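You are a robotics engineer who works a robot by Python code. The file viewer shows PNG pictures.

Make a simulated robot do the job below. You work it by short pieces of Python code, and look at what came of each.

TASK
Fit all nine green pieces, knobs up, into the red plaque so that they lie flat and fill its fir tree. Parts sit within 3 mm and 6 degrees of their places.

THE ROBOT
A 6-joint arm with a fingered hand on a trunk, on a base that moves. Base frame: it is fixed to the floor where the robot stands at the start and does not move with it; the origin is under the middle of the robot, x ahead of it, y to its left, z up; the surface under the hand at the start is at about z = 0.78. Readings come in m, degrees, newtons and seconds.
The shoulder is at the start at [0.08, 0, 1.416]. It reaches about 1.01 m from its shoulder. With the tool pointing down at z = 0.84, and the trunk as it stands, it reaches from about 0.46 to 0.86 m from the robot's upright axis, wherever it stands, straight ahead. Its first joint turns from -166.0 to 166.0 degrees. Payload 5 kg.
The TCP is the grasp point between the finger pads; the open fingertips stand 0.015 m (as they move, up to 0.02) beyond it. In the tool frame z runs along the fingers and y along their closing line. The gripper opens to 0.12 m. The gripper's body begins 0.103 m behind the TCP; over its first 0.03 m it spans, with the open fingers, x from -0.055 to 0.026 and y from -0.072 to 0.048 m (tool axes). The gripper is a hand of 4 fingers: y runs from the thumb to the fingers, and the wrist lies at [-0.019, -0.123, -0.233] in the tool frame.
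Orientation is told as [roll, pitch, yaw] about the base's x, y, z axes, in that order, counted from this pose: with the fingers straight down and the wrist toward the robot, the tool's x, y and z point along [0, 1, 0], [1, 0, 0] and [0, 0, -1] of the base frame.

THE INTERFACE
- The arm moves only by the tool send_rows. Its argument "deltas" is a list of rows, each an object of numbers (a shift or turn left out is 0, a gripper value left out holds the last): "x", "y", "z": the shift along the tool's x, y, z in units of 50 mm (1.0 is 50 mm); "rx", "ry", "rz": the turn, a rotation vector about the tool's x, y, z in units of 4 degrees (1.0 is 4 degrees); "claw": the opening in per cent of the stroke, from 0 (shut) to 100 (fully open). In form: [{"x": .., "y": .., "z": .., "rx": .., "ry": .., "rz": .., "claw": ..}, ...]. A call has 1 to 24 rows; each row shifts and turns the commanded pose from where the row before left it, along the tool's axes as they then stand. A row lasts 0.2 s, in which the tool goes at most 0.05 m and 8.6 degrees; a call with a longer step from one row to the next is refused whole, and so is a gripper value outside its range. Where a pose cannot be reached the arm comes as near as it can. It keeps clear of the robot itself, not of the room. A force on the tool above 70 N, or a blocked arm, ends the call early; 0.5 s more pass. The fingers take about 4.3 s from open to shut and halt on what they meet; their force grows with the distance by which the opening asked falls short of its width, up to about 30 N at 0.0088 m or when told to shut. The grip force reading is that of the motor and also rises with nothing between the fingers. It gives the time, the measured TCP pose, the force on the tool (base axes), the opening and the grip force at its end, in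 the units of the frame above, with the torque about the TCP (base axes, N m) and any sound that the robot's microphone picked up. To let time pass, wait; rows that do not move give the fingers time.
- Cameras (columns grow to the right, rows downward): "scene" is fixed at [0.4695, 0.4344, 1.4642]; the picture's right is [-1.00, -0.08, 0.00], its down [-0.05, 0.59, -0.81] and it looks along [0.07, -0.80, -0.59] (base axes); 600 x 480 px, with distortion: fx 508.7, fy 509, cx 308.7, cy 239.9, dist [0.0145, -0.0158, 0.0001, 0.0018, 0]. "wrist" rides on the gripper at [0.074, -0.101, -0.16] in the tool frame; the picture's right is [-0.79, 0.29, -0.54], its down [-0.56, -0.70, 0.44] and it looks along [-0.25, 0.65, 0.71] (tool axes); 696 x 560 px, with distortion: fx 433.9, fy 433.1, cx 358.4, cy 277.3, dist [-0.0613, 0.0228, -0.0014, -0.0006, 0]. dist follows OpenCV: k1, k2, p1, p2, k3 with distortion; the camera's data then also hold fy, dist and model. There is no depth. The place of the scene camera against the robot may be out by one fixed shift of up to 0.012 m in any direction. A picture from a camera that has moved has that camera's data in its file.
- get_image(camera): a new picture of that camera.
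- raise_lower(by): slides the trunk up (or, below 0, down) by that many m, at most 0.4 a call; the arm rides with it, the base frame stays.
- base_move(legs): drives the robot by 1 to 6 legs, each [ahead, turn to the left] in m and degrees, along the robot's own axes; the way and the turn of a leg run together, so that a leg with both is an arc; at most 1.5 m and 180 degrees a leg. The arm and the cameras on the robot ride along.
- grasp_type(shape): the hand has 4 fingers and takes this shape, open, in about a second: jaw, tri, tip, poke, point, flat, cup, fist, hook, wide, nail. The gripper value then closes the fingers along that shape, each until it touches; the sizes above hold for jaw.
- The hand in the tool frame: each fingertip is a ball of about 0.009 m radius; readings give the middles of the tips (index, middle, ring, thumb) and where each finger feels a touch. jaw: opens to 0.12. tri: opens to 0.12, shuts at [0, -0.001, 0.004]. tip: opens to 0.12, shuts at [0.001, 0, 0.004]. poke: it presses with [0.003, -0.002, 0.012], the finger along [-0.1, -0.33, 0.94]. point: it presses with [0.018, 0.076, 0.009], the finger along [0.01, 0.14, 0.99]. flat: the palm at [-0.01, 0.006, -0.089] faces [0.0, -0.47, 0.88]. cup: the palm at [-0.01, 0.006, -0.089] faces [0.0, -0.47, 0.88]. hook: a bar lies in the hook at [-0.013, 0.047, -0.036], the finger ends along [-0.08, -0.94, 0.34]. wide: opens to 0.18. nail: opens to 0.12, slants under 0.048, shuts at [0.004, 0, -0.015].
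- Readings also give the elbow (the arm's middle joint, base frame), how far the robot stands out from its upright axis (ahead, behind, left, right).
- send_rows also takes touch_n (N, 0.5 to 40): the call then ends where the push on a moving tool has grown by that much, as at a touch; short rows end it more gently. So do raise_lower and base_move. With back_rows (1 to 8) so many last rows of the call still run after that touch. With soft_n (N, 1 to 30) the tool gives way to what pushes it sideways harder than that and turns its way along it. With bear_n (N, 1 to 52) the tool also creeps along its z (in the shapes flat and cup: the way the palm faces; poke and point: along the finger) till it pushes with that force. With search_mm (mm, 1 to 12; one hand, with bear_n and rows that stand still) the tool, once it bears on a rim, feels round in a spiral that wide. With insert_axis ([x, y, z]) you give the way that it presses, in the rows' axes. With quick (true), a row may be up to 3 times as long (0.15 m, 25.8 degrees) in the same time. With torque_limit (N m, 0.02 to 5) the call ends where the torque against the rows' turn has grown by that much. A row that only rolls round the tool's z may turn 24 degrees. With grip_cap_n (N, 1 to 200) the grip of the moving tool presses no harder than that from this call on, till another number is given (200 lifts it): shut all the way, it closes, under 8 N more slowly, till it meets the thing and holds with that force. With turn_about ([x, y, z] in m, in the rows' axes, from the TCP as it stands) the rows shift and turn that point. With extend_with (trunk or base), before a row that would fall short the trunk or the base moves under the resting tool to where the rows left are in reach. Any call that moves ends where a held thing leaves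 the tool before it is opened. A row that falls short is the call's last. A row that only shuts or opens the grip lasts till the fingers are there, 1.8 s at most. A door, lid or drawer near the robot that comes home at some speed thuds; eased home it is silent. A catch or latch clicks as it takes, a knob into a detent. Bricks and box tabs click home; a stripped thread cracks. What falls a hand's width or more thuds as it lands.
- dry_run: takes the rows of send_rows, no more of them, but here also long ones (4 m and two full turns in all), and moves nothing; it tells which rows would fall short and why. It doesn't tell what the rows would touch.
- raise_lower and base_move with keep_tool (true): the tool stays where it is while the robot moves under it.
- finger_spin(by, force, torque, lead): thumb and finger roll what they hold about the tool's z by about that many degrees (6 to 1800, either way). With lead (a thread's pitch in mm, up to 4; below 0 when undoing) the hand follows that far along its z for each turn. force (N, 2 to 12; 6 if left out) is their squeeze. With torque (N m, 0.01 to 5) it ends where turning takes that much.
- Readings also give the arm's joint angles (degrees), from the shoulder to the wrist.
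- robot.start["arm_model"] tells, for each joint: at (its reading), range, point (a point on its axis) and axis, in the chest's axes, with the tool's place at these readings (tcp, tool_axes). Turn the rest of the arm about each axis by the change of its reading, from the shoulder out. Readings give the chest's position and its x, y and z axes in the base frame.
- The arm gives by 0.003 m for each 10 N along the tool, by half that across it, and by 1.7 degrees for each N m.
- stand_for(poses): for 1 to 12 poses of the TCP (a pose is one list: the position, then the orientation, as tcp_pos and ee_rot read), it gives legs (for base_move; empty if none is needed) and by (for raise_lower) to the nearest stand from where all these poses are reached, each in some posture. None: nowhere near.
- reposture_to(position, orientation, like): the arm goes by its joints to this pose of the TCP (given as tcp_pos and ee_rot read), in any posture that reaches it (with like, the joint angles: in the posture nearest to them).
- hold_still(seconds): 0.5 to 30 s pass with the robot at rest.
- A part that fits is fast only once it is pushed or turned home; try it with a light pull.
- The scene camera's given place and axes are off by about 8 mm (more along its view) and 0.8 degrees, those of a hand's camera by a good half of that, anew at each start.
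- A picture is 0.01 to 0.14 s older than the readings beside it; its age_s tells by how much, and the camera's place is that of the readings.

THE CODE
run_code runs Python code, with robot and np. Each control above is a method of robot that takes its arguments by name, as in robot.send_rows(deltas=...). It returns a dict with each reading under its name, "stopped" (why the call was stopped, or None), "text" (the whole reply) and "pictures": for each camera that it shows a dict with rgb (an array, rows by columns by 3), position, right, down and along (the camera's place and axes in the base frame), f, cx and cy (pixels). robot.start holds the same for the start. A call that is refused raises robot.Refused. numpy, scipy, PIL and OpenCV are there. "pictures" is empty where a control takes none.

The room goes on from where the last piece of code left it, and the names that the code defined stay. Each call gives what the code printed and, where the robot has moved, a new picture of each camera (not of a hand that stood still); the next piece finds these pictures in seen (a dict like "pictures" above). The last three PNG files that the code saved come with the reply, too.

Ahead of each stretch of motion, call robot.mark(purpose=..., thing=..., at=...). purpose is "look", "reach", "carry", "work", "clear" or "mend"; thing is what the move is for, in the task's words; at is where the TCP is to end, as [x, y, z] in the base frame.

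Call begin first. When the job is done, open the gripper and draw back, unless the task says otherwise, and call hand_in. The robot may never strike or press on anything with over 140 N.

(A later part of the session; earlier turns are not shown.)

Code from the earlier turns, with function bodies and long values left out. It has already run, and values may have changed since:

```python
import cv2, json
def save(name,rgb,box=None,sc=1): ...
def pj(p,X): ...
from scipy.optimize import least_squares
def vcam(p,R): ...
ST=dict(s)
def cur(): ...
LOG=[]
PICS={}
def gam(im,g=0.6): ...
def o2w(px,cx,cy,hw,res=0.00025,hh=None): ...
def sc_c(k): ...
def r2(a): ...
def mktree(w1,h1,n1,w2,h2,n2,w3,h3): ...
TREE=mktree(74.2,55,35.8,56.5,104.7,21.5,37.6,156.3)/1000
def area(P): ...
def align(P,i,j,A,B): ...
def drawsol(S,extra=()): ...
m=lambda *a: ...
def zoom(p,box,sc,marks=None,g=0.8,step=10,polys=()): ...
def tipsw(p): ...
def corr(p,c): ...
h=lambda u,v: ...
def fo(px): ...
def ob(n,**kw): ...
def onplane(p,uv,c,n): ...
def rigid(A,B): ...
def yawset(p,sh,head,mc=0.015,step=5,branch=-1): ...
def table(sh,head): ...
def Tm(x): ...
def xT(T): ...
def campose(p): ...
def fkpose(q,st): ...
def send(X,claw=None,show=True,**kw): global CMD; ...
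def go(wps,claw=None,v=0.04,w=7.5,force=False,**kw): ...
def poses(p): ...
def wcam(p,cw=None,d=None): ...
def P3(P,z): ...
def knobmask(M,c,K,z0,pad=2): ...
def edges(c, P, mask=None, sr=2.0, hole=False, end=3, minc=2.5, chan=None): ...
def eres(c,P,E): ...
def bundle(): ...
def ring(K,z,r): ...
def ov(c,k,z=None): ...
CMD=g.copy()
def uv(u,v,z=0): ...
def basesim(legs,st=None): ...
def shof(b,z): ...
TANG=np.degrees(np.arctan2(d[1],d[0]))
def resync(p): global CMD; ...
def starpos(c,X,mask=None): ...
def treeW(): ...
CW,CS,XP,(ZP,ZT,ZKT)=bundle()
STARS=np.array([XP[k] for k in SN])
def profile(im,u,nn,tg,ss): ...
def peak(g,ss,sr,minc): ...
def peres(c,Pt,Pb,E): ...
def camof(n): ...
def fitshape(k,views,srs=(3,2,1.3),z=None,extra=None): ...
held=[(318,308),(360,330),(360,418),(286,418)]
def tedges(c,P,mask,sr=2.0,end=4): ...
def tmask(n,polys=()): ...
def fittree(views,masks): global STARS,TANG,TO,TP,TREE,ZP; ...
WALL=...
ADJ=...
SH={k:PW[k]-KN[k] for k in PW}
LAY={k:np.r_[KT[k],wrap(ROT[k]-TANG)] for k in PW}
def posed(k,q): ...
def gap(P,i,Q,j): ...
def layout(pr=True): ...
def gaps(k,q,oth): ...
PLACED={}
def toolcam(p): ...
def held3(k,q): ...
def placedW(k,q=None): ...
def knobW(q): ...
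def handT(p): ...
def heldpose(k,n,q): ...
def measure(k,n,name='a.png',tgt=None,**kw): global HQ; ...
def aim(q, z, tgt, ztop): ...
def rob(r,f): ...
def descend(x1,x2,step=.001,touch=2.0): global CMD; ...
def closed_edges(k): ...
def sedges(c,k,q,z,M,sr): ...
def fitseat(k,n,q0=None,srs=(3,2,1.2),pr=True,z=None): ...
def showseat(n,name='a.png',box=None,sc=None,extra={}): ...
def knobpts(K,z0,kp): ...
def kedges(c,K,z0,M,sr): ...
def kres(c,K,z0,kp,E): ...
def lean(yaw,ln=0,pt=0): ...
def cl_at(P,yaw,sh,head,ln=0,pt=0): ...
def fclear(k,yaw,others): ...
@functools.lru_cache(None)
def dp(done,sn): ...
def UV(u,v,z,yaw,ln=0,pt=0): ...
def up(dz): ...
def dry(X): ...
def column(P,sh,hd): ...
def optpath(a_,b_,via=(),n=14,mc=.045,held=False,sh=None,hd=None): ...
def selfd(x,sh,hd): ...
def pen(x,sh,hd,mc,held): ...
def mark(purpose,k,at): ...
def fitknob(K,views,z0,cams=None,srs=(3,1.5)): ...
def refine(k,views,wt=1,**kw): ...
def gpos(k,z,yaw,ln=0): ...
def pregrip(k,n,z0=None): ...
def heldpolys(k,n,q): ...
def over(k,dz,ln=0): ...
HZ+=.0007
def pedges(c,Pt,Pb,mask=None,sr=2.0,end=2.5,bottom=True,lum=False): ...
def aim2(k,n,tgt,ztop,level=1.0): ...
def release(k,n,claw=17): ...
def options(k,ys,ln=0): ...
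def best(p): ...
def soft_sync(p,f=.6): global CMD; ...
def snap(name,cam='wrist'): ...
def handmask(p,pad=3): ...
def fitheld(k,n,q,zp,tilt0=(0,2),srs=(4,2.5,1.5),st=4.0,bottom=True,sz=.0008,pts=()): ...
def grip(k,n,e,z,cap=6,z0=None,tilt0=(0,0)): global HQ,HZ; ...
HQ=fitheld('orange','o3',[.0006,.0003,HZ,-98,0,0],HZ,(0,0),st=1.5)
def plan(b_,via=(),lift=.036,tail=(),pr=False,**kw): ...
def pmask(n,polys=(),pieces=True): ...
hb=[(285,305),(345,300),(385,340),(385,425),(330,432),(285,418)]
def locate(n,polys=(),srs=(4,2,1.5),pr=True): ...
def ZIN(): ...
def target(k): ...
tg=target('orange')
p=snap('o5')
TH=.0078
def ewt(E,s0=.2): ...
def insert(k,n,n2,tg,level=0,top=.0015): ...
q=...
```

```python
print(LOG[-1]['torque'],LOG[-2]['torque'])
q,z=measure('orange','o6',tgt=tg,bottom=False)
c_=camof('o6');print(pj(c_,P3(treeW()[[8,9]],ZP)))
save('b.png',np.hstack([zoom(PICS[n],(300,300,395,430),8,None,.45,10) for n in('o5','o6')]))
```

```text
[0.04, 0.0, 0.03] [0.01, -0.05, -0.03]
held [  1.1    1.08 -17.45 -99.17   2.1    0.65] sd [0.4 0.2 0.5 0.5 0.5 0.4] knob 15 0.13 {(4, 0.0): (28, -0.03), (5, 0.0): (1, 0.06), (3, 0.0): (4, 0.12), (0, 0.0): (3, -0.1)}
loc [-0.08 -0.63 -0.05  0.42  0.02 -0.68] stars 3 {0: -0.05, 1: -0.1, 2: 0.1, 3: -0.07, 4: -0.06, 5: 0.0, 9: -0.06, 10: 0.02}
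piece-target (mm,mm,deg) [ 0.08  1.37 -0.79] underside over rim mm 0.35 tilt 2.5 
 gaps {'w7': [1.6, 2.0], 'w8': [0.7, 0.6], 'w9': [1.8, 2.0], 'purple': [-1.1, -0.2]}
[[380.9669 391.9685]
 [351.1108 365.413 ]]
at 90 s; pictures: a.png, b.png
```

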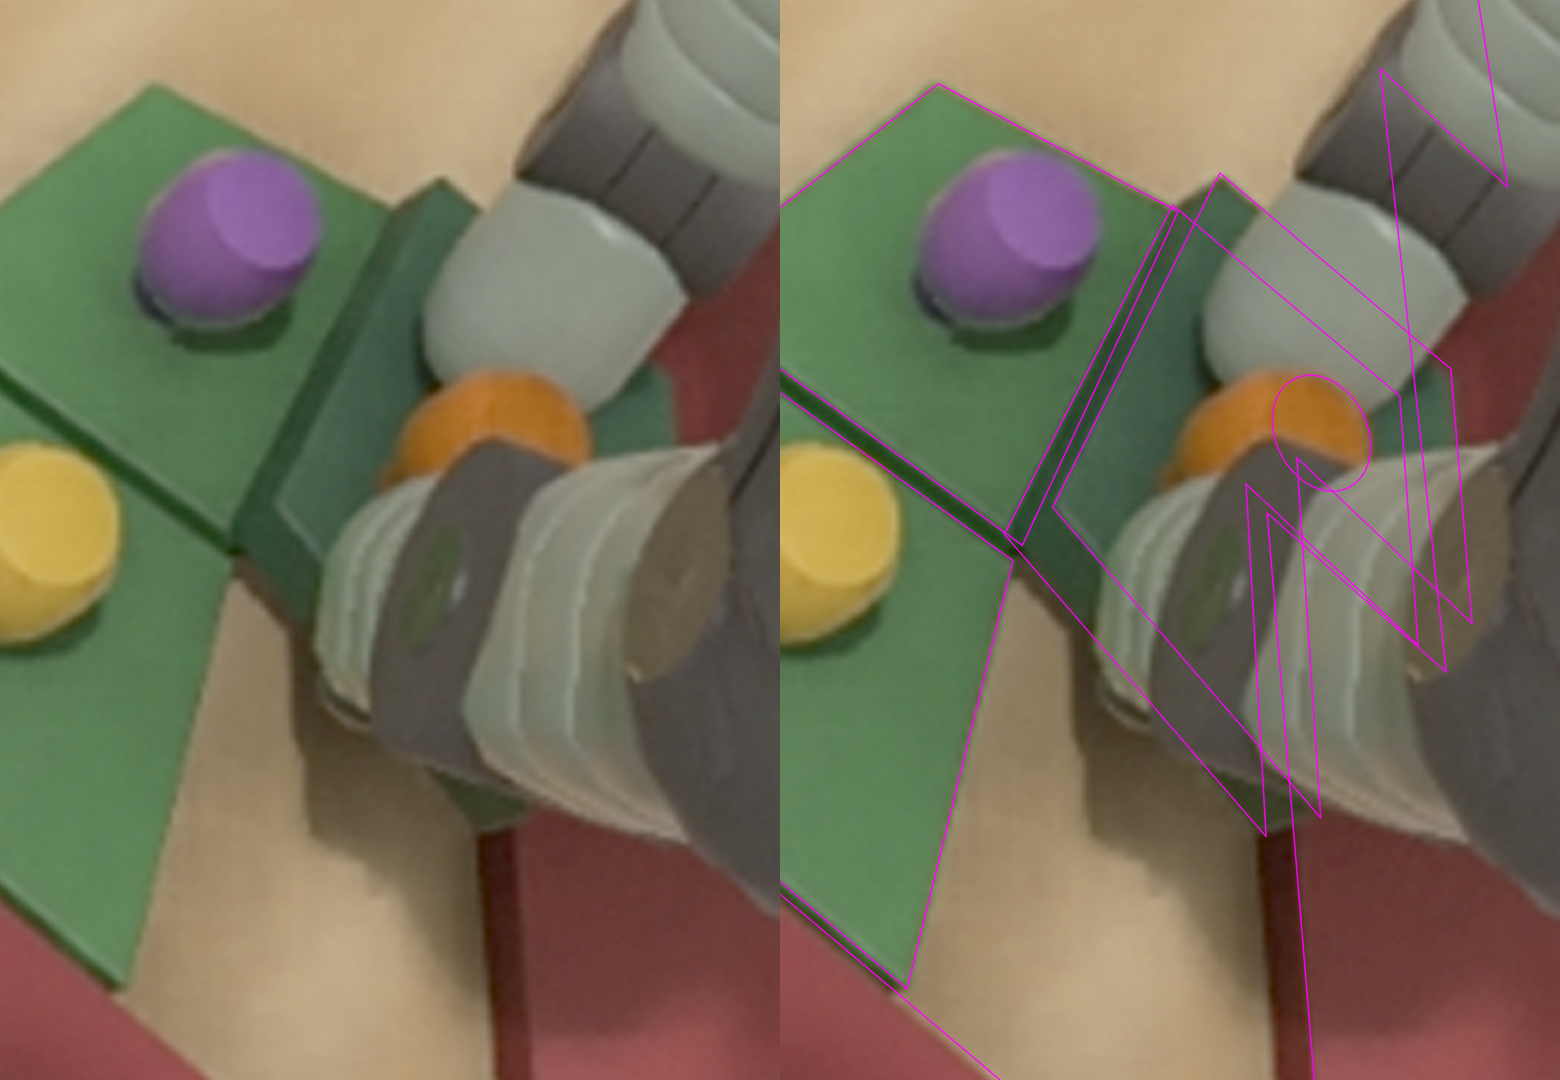

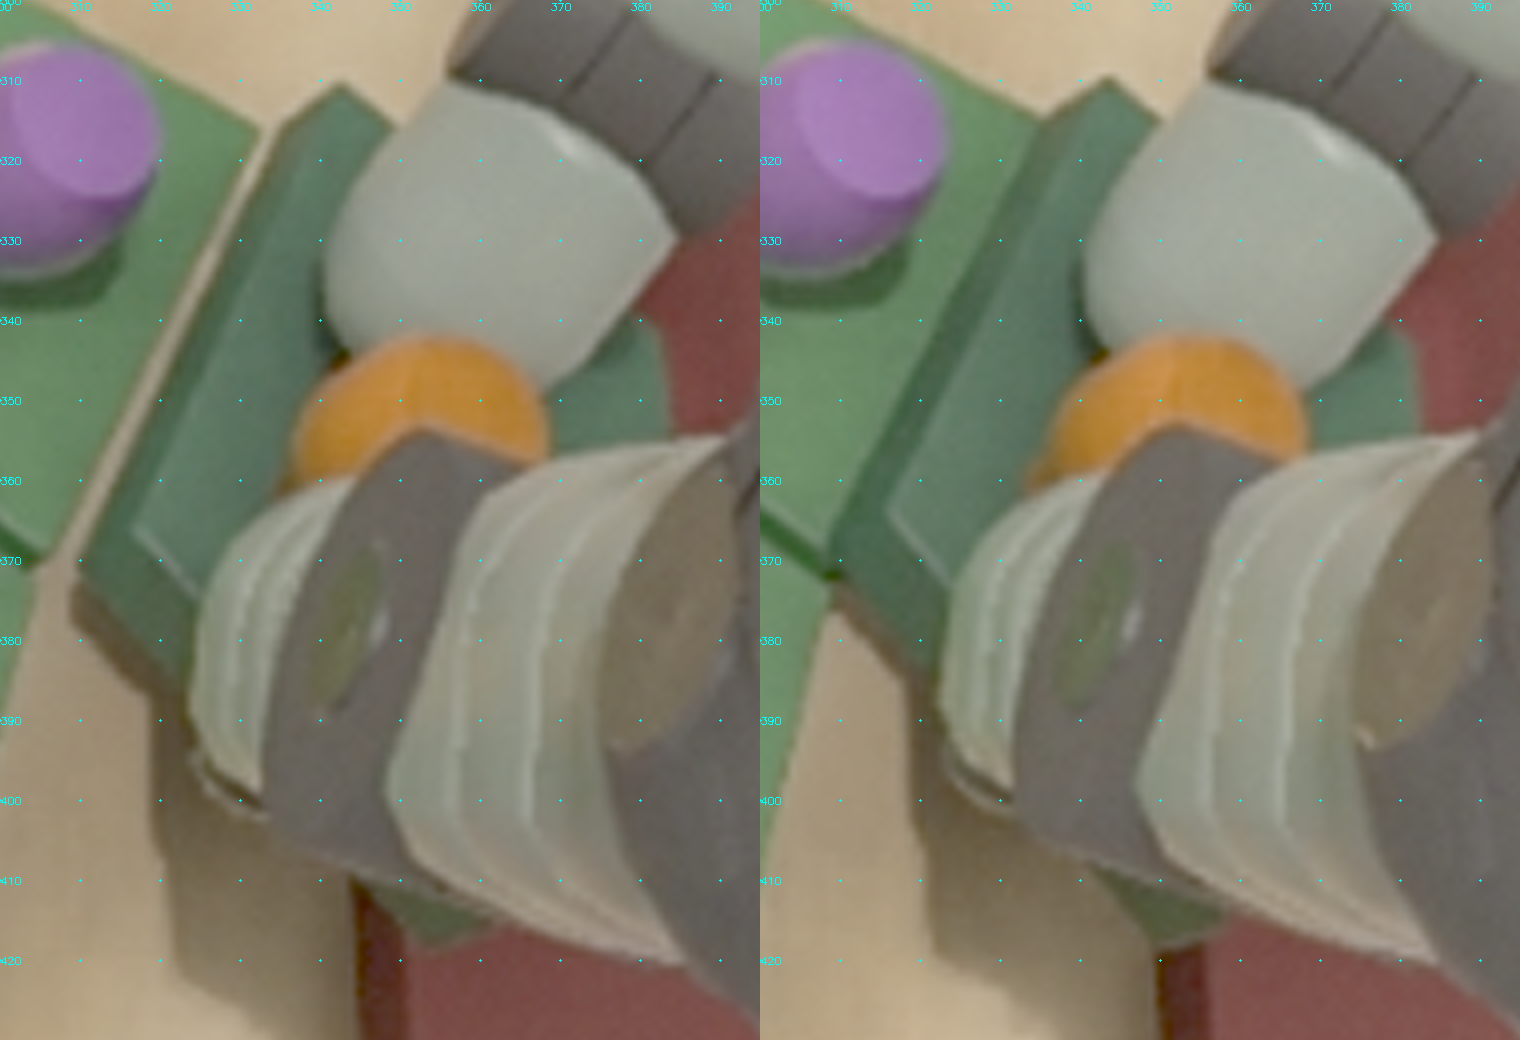

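```python
q=insert('orange','o6','o7',tg+[.0002,.0001,0],top=-.0008)
```

```text
t 91.5 | stopped stopped in row 5: the force on the tool changed by as much as was asked; the commanded pose now lies on the row's line, as far along as the tool got | tcp_pos [0.5079, -0.7631, 0.8215] | ee_rot [0.3, -1.4, 1.0] | contact_force [0.3, 0.9, 1.3] | width 0.0096 | gripper_force 6.2 {'touch': [[0.0018, 0.0076, 0.0053], None, None, [0.0008, -0.005, 0.004]], "joints allow a turn about the tool's z of": [200.0, -130.0], 'stopped in row 5': "the force on the tool changed by as much as was asked; the commanded pose now lies on the row's line, as far along as the tool got"}
 cmd [ 0.507  -0.7622  0.8219  0.007  -1.2017  1.0244] 
 tcp [ 0.5079 -0.7631  0.8215  0.3    -1.4     1.    ] 
 cam [ 0.5076 -0.7645  0.821   0.2507 -1.4467  0.9804] 
 fk  [ 0.5064 -0.7617  0.8211  0.3146 -1.3191  1.0349]
loc [-0.28 -0.65  1.15  0.84  0.11 -0.53] stars 3 {0: -0.0, 1: -0.08, 2: 0.02, 3: -0.04, 4: 0.02, 5: 0.05, 9: -0.06, 10: 0.03}
top over seated height mm 5.9
seat orange [-0.45 -0.44  0.27] sd [0.13 0.14 0.57] {3: (6, -0.01), 4: (2, 0.0)} 
     {'w7': [0.9, 0.8], 'w8': [0.7, 0.2], 'w9': [0.9, 0.4], 'purple': [0.6, 0.7]}
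yellow [-0.37 -0.26 -0.02]
purple [ 0.93 -0.13 -2.11]
at 92 s; pictures: scene, wrist, a.png
```

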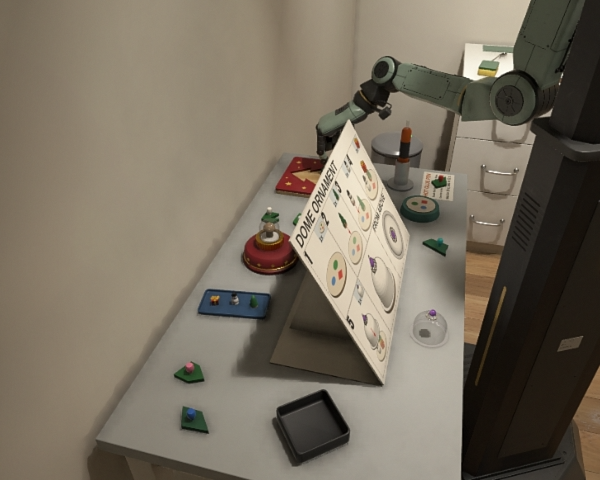

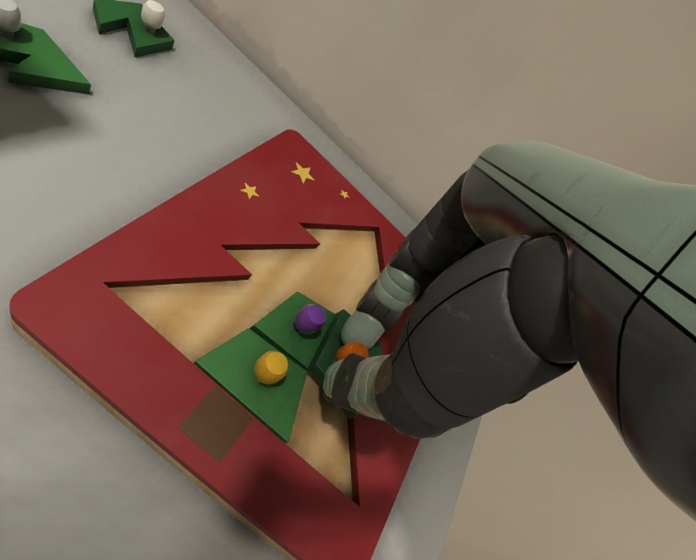

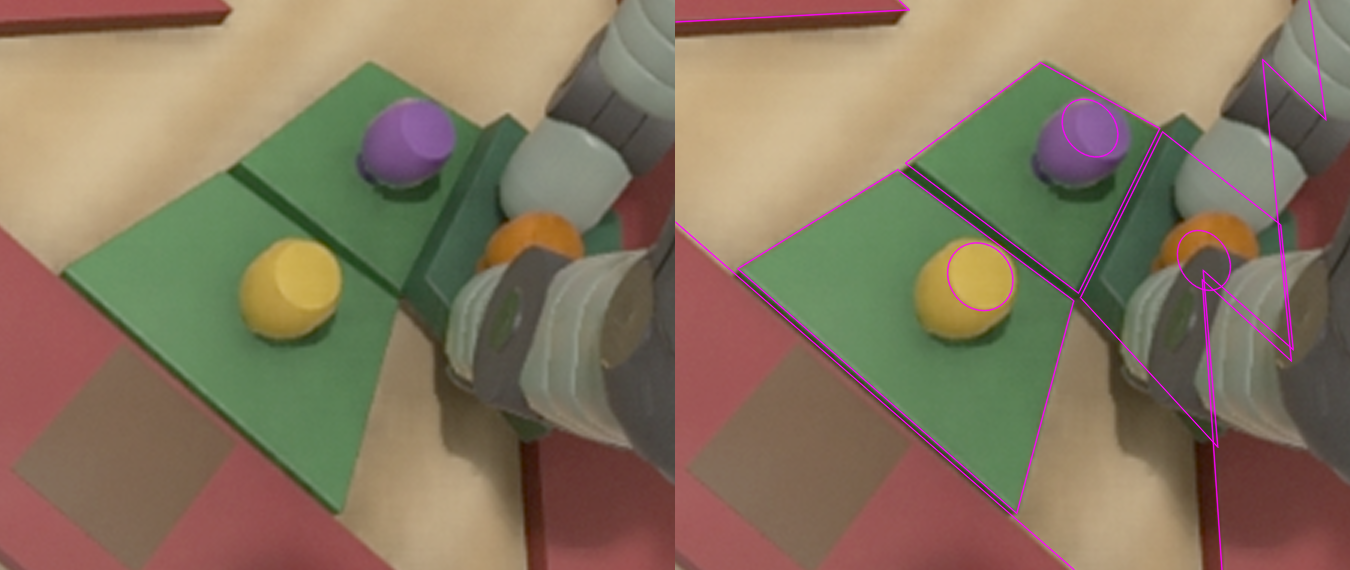

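```python
mark('mend','orange',over('orange',-.006))
send([up(.0025)]);p=snap('o8');poses(p);locate('o8',[hb],pr=False)
for k in PLACED: PLACED[k]=fitseat(k,'o8')
q,z=measure('orange','o8',tgt=LAY['orange'])
```

```text
t 92.1 | stopped None | tcp_pos [0.507, -0.7626, 0.8234] | ee_rot [0.2, -1.4, 1.0] | contact_force [-0.2, -0.8, 0.1] | width 0.0097 | gripper_force 6.1 {'touch': [[0.0009, 0.0068, 0.0049], None, None, [0.0002, -0.0049, 0.0038]], "joints allow a turn about the tool's z of": [200.0, -130.0]}
 cmd [ 0.507  -0.7622  0.8244  0.007  -1.2017  1.0244] 
 tcp [ 0.507  -0.7626  0.8234  0.2    -1.4     1.    ] 
 cam [ 0.5068 -0.7617  0.8238  0.3335 -1.5019  1.0348] 
 fk  [ 0.5063 -0.7615  0.8241  0.2659 -1.3542  1.0849]
seat yellow [-0.37 -0.27 -0.02] sd [0.05 0.07 0.2 ] {0: (59, -0.02), 1: (29, -0.27), 2: (21, 0.11), 3: (34, -0.27)} 
     {'w10': [0.4, 0.6], 'purple': [1.8, 1.6]}
seat purple [ 0.1  -0.85  0.63] sd [0.07 0.06 0.24] {0: (10, 0.05), 1: (28, 0.01), 2: (24, 0.02), 3: (26, -0.01)} 
     {'yellow': [1.5, 1.2]}
held [  0.78   0.19 -17.73 -98.88  -0.27   2.22] sd [0.4 0.2 0.5 0.6 0.6 0.8] knob 16 0.13 {(4, 0.0): (24, -0.42), (0, 0.0): (3, 0.12), (3, 1.0): (11, 0.34), (3, 0.0): (2, 0.08), (4, 1.0): (28, 0.66)}
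loc [-0.26 -0.54  0.13  0.67 -0.98 -0.64] stars 3 {0: -0.03, 1: -0.06, 2: 0.1, 3: -0.04, 4: -0.03, 5: -0.02, 9: -0.04, 10: 0.03}
piece-target (mm,mm,deg) [-0.66 -1.12  0.2 ] underside over rim mm 2.21 tilt 0.8 
 gaps {'w7': [0.5, 0.4], 'w8': [0.5, 0.0], 'w9': [0.5, 0.0], 'purple': [0.8, 1.4]}
at 92 s; pictures: scene, wrist, a.png
```

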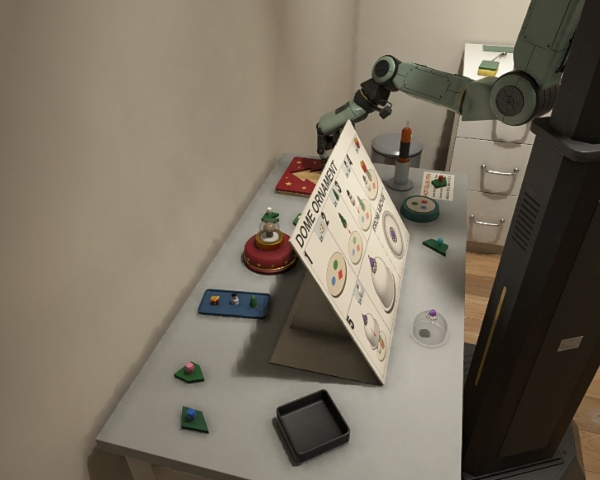

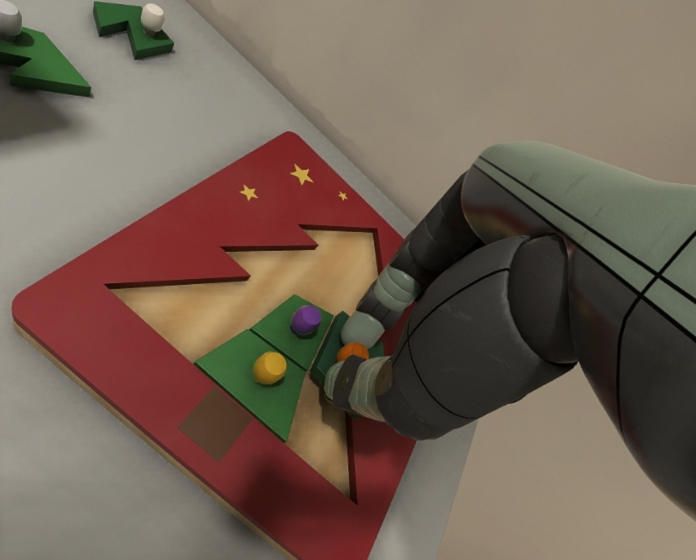

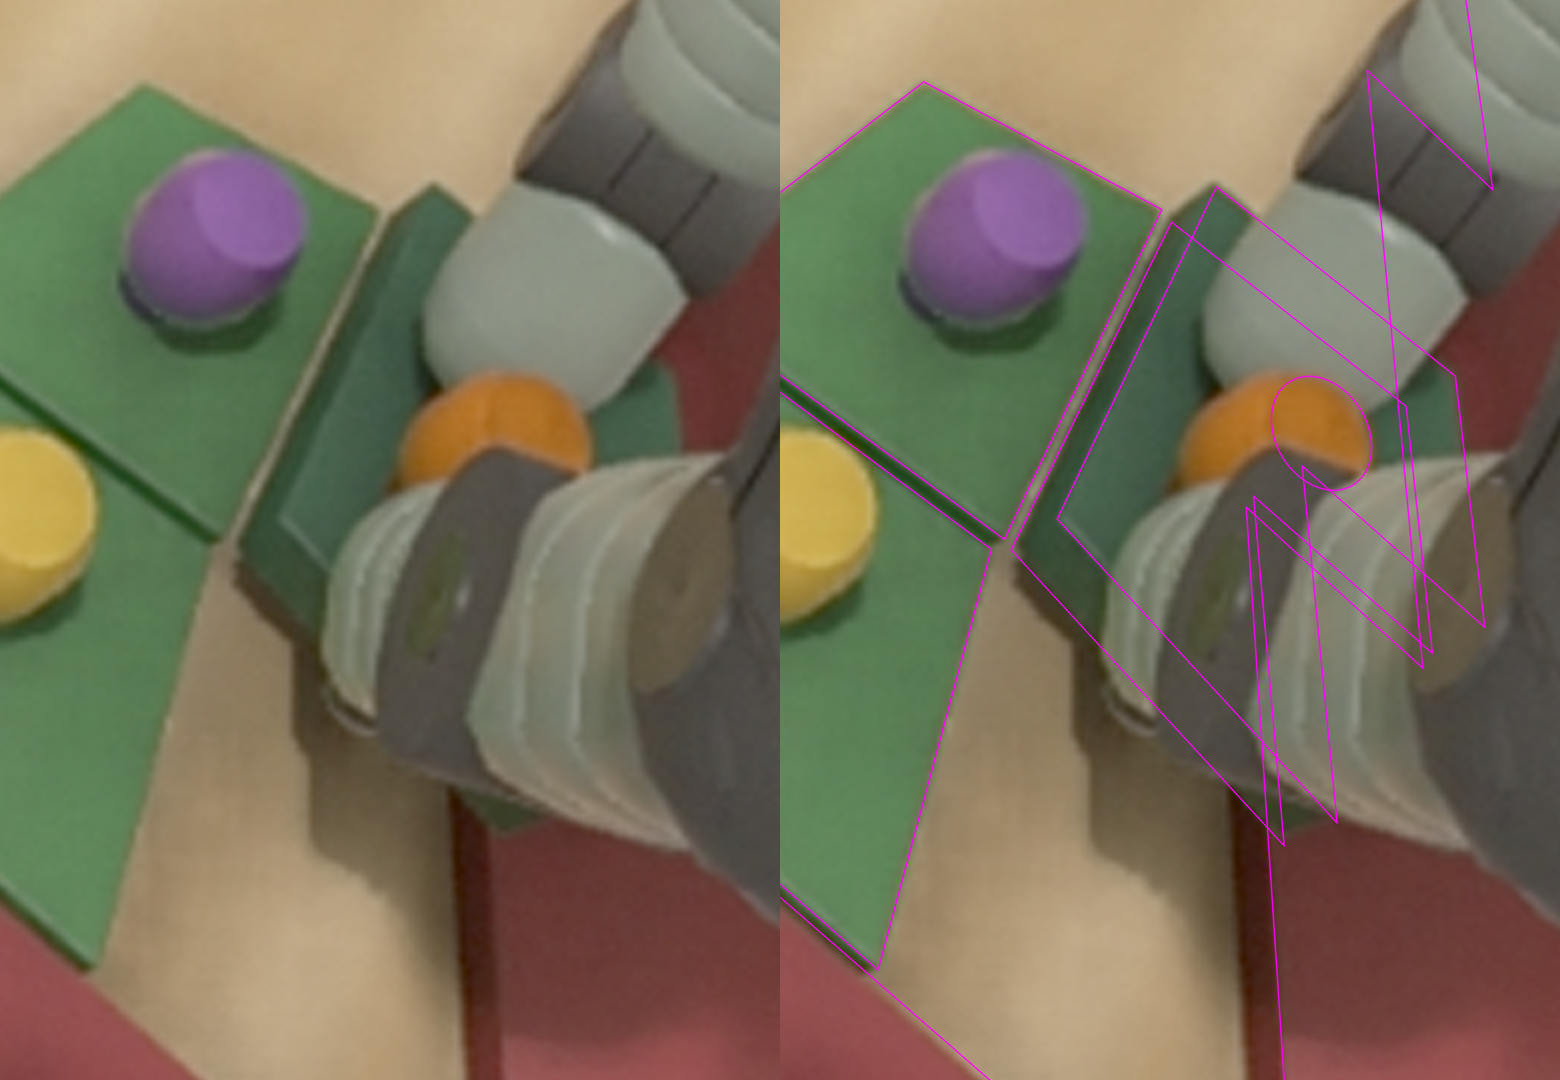

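```python
def sft(x,dx,dy,dz,dyaw=0): return x+np.r_[r2(TANG)@[dx/1000,dy/1000],dz/1000,0,0,dyaw]
def run_touch(X,touch=2.0):
    global CMD
    X=np.array(X);off=CMD[2]-np.mean([cur()[2],fkpose(ST['joint angles'],ST)[2]]);c0=CMD.copy()
    r=send(X,touch_n=touch,show=False);print(r['t'],r['stopped'],r['contact_force'],r.get('touch'))
    if r['stopped']:
        import re;i=int(re.search(r'row (\d+)',r['stopped']).group(1))-1;CMD=X[i].copy();CMD[2]=np.mean([cur()[2],fkpose(ST['joint angles'],ST)[2]])+off
    return r
def seatcheck(k,n2):
    p=snap(n2);locate(n2,heldpolys(k,n2,HQ)[:2]);qq,zz,_=heldpose(k,n2,HQ);print('top over seated height mm',round((zz-ZIN())*1000,1))
    for l in PLACED: print(l,((fitseat(l,n2,pr=False)-LAY[l])*[1000,1000,1]).round(2),end=' ')
    print()
    if zz-ZIN()>.002: return measure(k,n2,bottom=False)[0]
    q=fitseat(k,n2,qq);showseat(n2,extra={k:q});return q
x0=CMD.copy()
X=[sft(x0,0,0,-.8),sft(x0,0,0,-1.5),sft(x0,.1,.5,-1.6),sft(x0,.2,1.0,-1.7)]+[sft(x0,.2,1.0,-1.7-i) for i in range(1,9)]
run_touch(X);q=seatcheck('orange','o9')
```

```text
94.2 stopped in row 8: the force on the tool changed by as much as was asked; the commanded pose now lies on the row's line, as far along as the tool got [-0.3, -0.4, 1.2] [[0.0017, 0.0069, 0.0047], None, None, [0.0003, -0.0052, 0.0026]]
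loc [-0.04 -0.29  1.24  0.2  -0.43 -0.42] stars 3 {0: -0.05, 1: -0.1, 2: 0.11, 3: -0.04, 4: -0.05, 5: 0.0, 9: -0.04, 10: 0.04}
top over seated height mm 5.7
yellow [-0.37 -0.25 -0.01] purple [ 0.06 -0.72  0.78] 
held [  0.73   1.1  -17.4  -97.62   3.73   0.76] sd [0.4 0.2 0.5 0.5 0.4 0.4] knob 15 0.19 {(4, 0.0): (27, -0.02), (5, 0.0): (1, -0.02), (3, 0.0): (3, 0.1), (0, 0.0): (4, -0.05)}
loc [-0.04 -0.3   1.24  0.2  -0.43 -0.42] stars 3 {0: -0.05, 1: -0.1, 2: 0.11, 3: -0.04, 4: -0.05, 5: 0.0, 9: -0.04, 10: 0.04}
piece-target (mm,mm,deg) [0.18 0.43 1.48] underside over rim mm 0.09 tilt 4.1 
 gaps {'w7': [1.6, 1.0], 'w8': [1.9, 1.0], 'w9': [1.4, 0.2], 'purple': [-0.4, -0.7]}
at 94 s; pictures: scene, wrist, a.png
```

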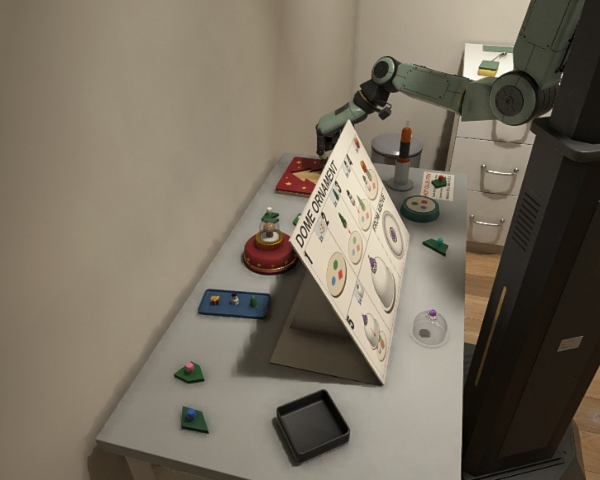

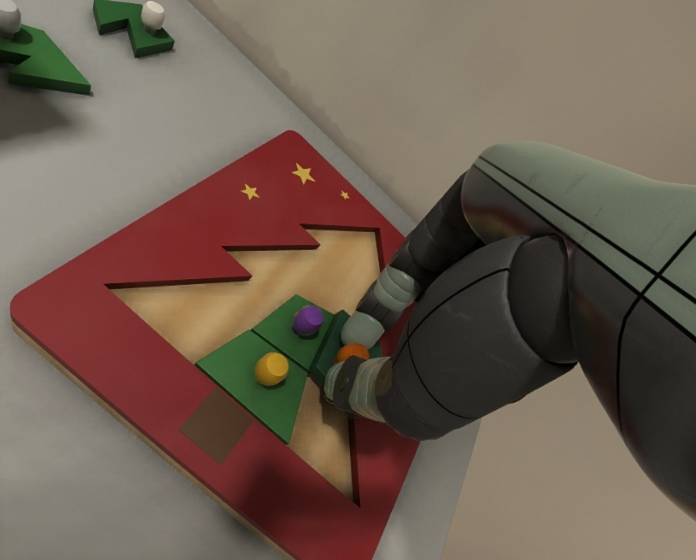

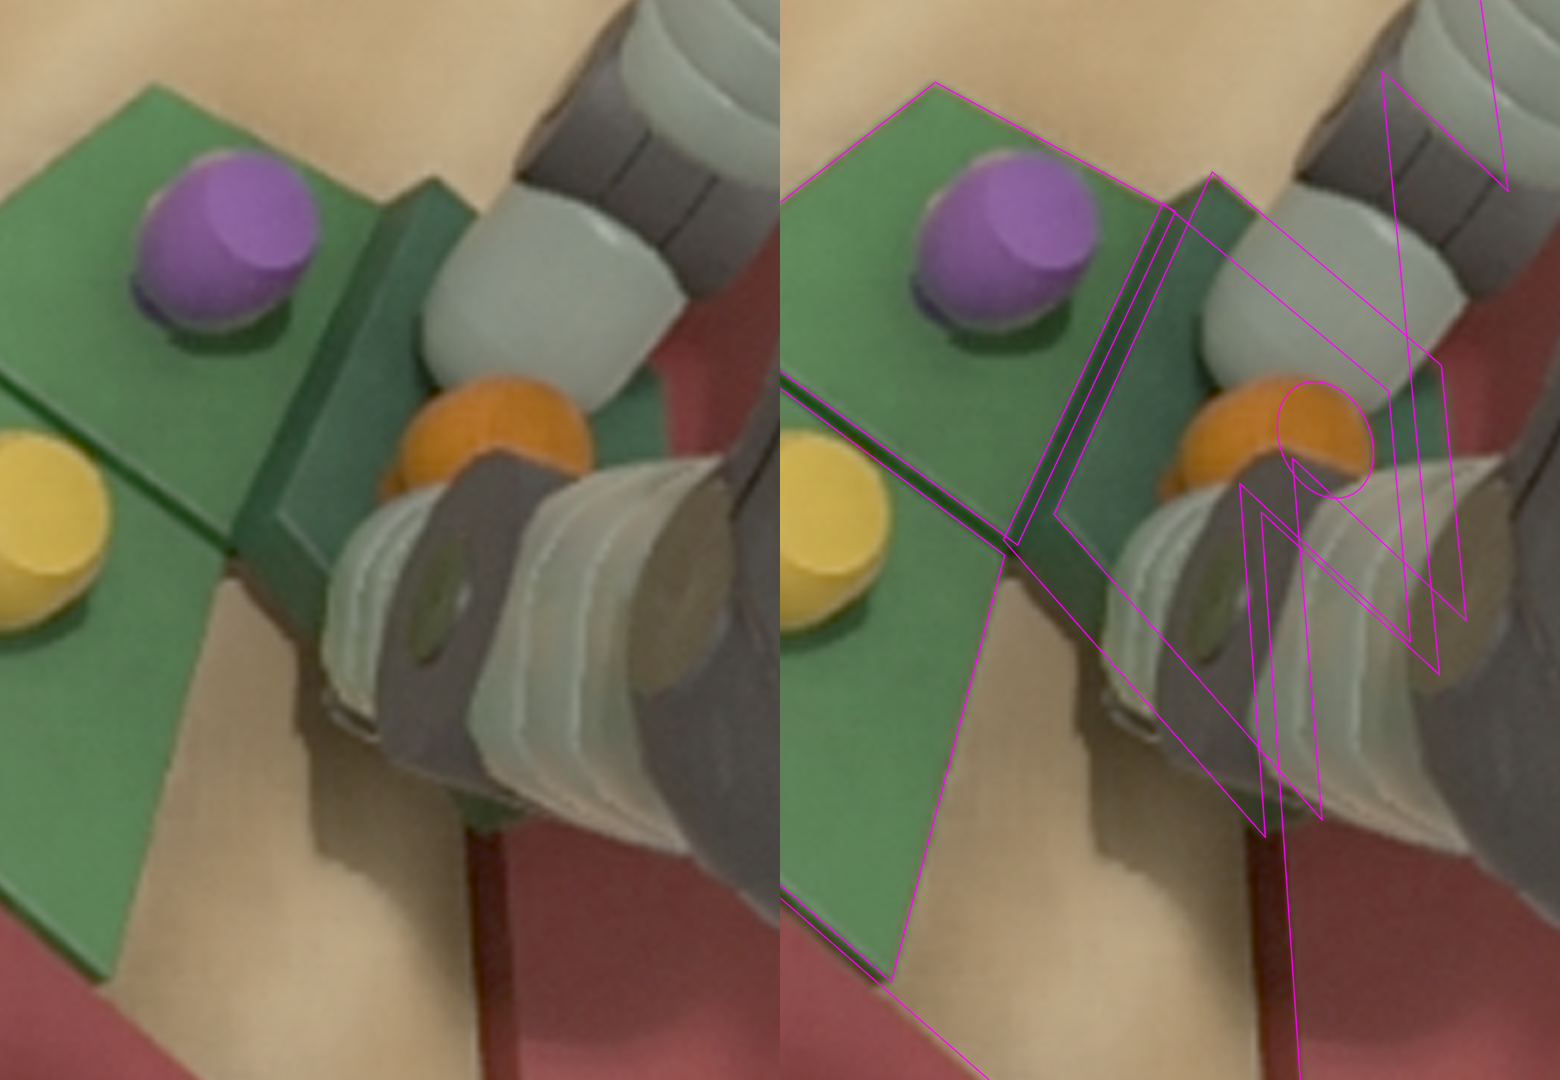

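```python
ZT=.7877;HZ+=.001
for k in SH: SH[k]=SH[k]*.997
layout(False);print(HZ)
x0=CMD.copy()
send([sft(x0,0,0,1.5),sft(x0,.2,-.6,2.7),sft(x0,.5,-1.8,2.7),sft(x0,.5,-1.8,1.5),sft(x0,.5,-1.8,.4),sft(x0,.5,-1.8,-.3)])
p=snap('o10');locate('o10',[hb],pr=False);PLACED['purple']=fitseat('purple','o10')
HQ[4]=0;q,z=measure('orange','o10',sz=.0003,bottom=False)
```

```text
wall gap, piece gap [0.9032 1.0836]
-0.0167574484695013
t 95.6 | stopped None | tcp_pos [0.5103, -0.7634, 0.8202] | ee_rot [0.3, -1.5, 1.0] | contact_force [-0.7, 0.1, -0.2] | width 0.0098 | gripper_force 6.4 {'touch': [[0.001, 0.0076, 0.0038], None, None, [0.0, -0.0047, 0.004]], "joints allow a turn about the tool's z of": [200.0, -130.0]}
seat purple [ 0.02 -0.75  0.67] sd [0.07 0.06 0.25] {0: (10, -0.07), 1: (29, -0.2), 2: (23, -0.05), 3: (26, -0.07)} 
     {'yellow': [1.5, 1.2]}
held [  0.23   0.62 -16.84 -97.24   0.35   1.13] sd [0.2 0.1 0.3 0.5 0.4 0.4] knob 15 0.16 {(4, 0.0): (27, -0.07), (5, 0.0): (1, 0.08), (3, 0.0): (2, 0.17), (0, 0.0): (4, -0.05)}
loc [-0.38 -0.29 -0.28 -0.22 -0.12 -0.57] stars 3 {0: 0.01, 1: -0.06, 2: 0.01, 3: -0.02, 4: 0.02, 5: 0.06, 9: -0.07, 10: 0.04}
piece-target (mm,mm,deg) [-0.06 -0.98  1.87] underside over rim mm -0.25 tilt 0.7 
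 gaps {'w7': [0.7, -0.0], 'w8': [1.9, 0.8], 'w9': [0.4, -0.9], 'purple': [1.2, 0.7]}
at 96 s; pictures: scene, wrist, a.png
```

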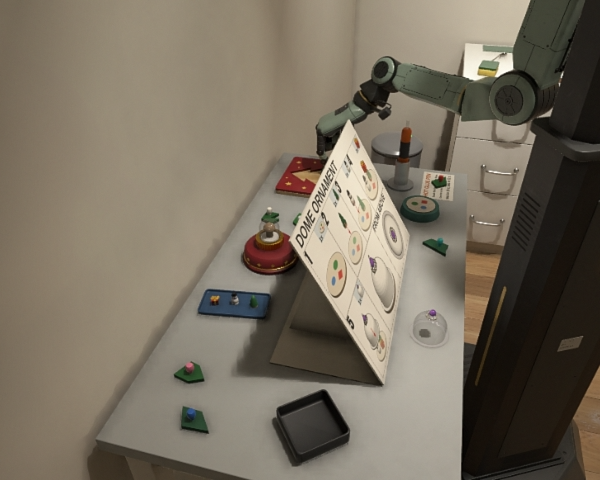

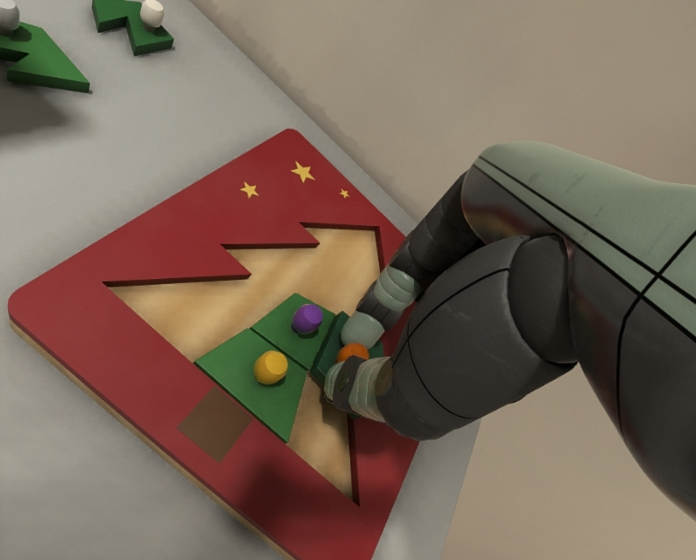

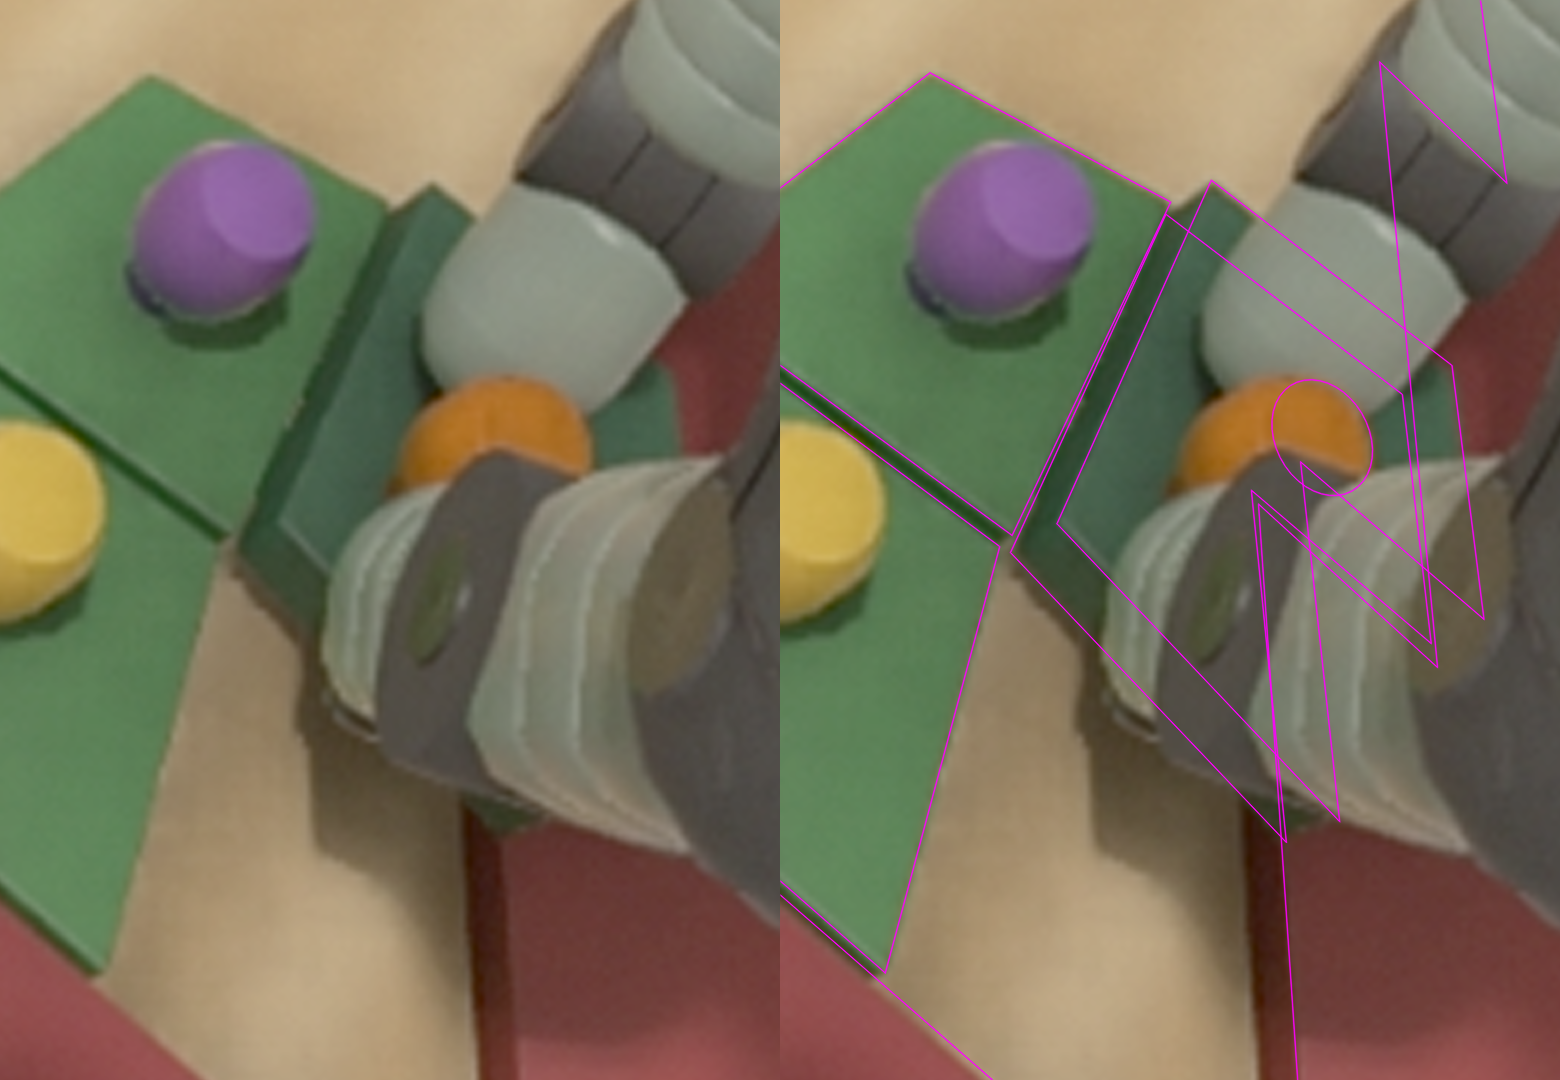

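```python
x0=CMD.copy()
X=[sft(x0,0,.6,0,-.7),sft(x0,0,1.2,0,-1.3),sft(x0,0,1.2,0,-1.3)]+[sft(x0,0,1.2,-i,-1.3) for i in range(1,9)]
run_touch(X);q=seatcheck('orange','o11')
```

```text
98.3 stopped in row 11: the force on the tool changed by as much as was asked; the commanded pose now lies on the row's line, as far along as the tool got [0.3, -0.3, -0.1] [[0.0017, 0.0073, 0.005], None, None, [0.0008, -0.0047, 0.0049]]
loc [-0.01 -0.05  0.18  0.2  -0.69 -0.78] stars 3 {0: -0.05, 1: -0.08, 2: 0.14, 3: 0.02, 4: -0.02, 5: -0.02, 9: -0.02, 10: 0.01}
top over seated height mm -0.5
yellow [-0.36 -0.06 -0.08] purple [ 0.14  0.31 -1.07] 
seat orange [ 0.15  0.08 -2.04] sd [0.12 0.1  0.45] {0: (3, -0.67), 3: (3, -0.05), 4: (25, -0.04), 5: (1, 0.09)} 
     {'w7': [0.4, 1.2], 'w8': [0.2, 0.6], 'w9': [0.8, 1.5], 'purple': [-0.4, 1.7]}
at 98 s; pictures: scene, wrist, a.png
```

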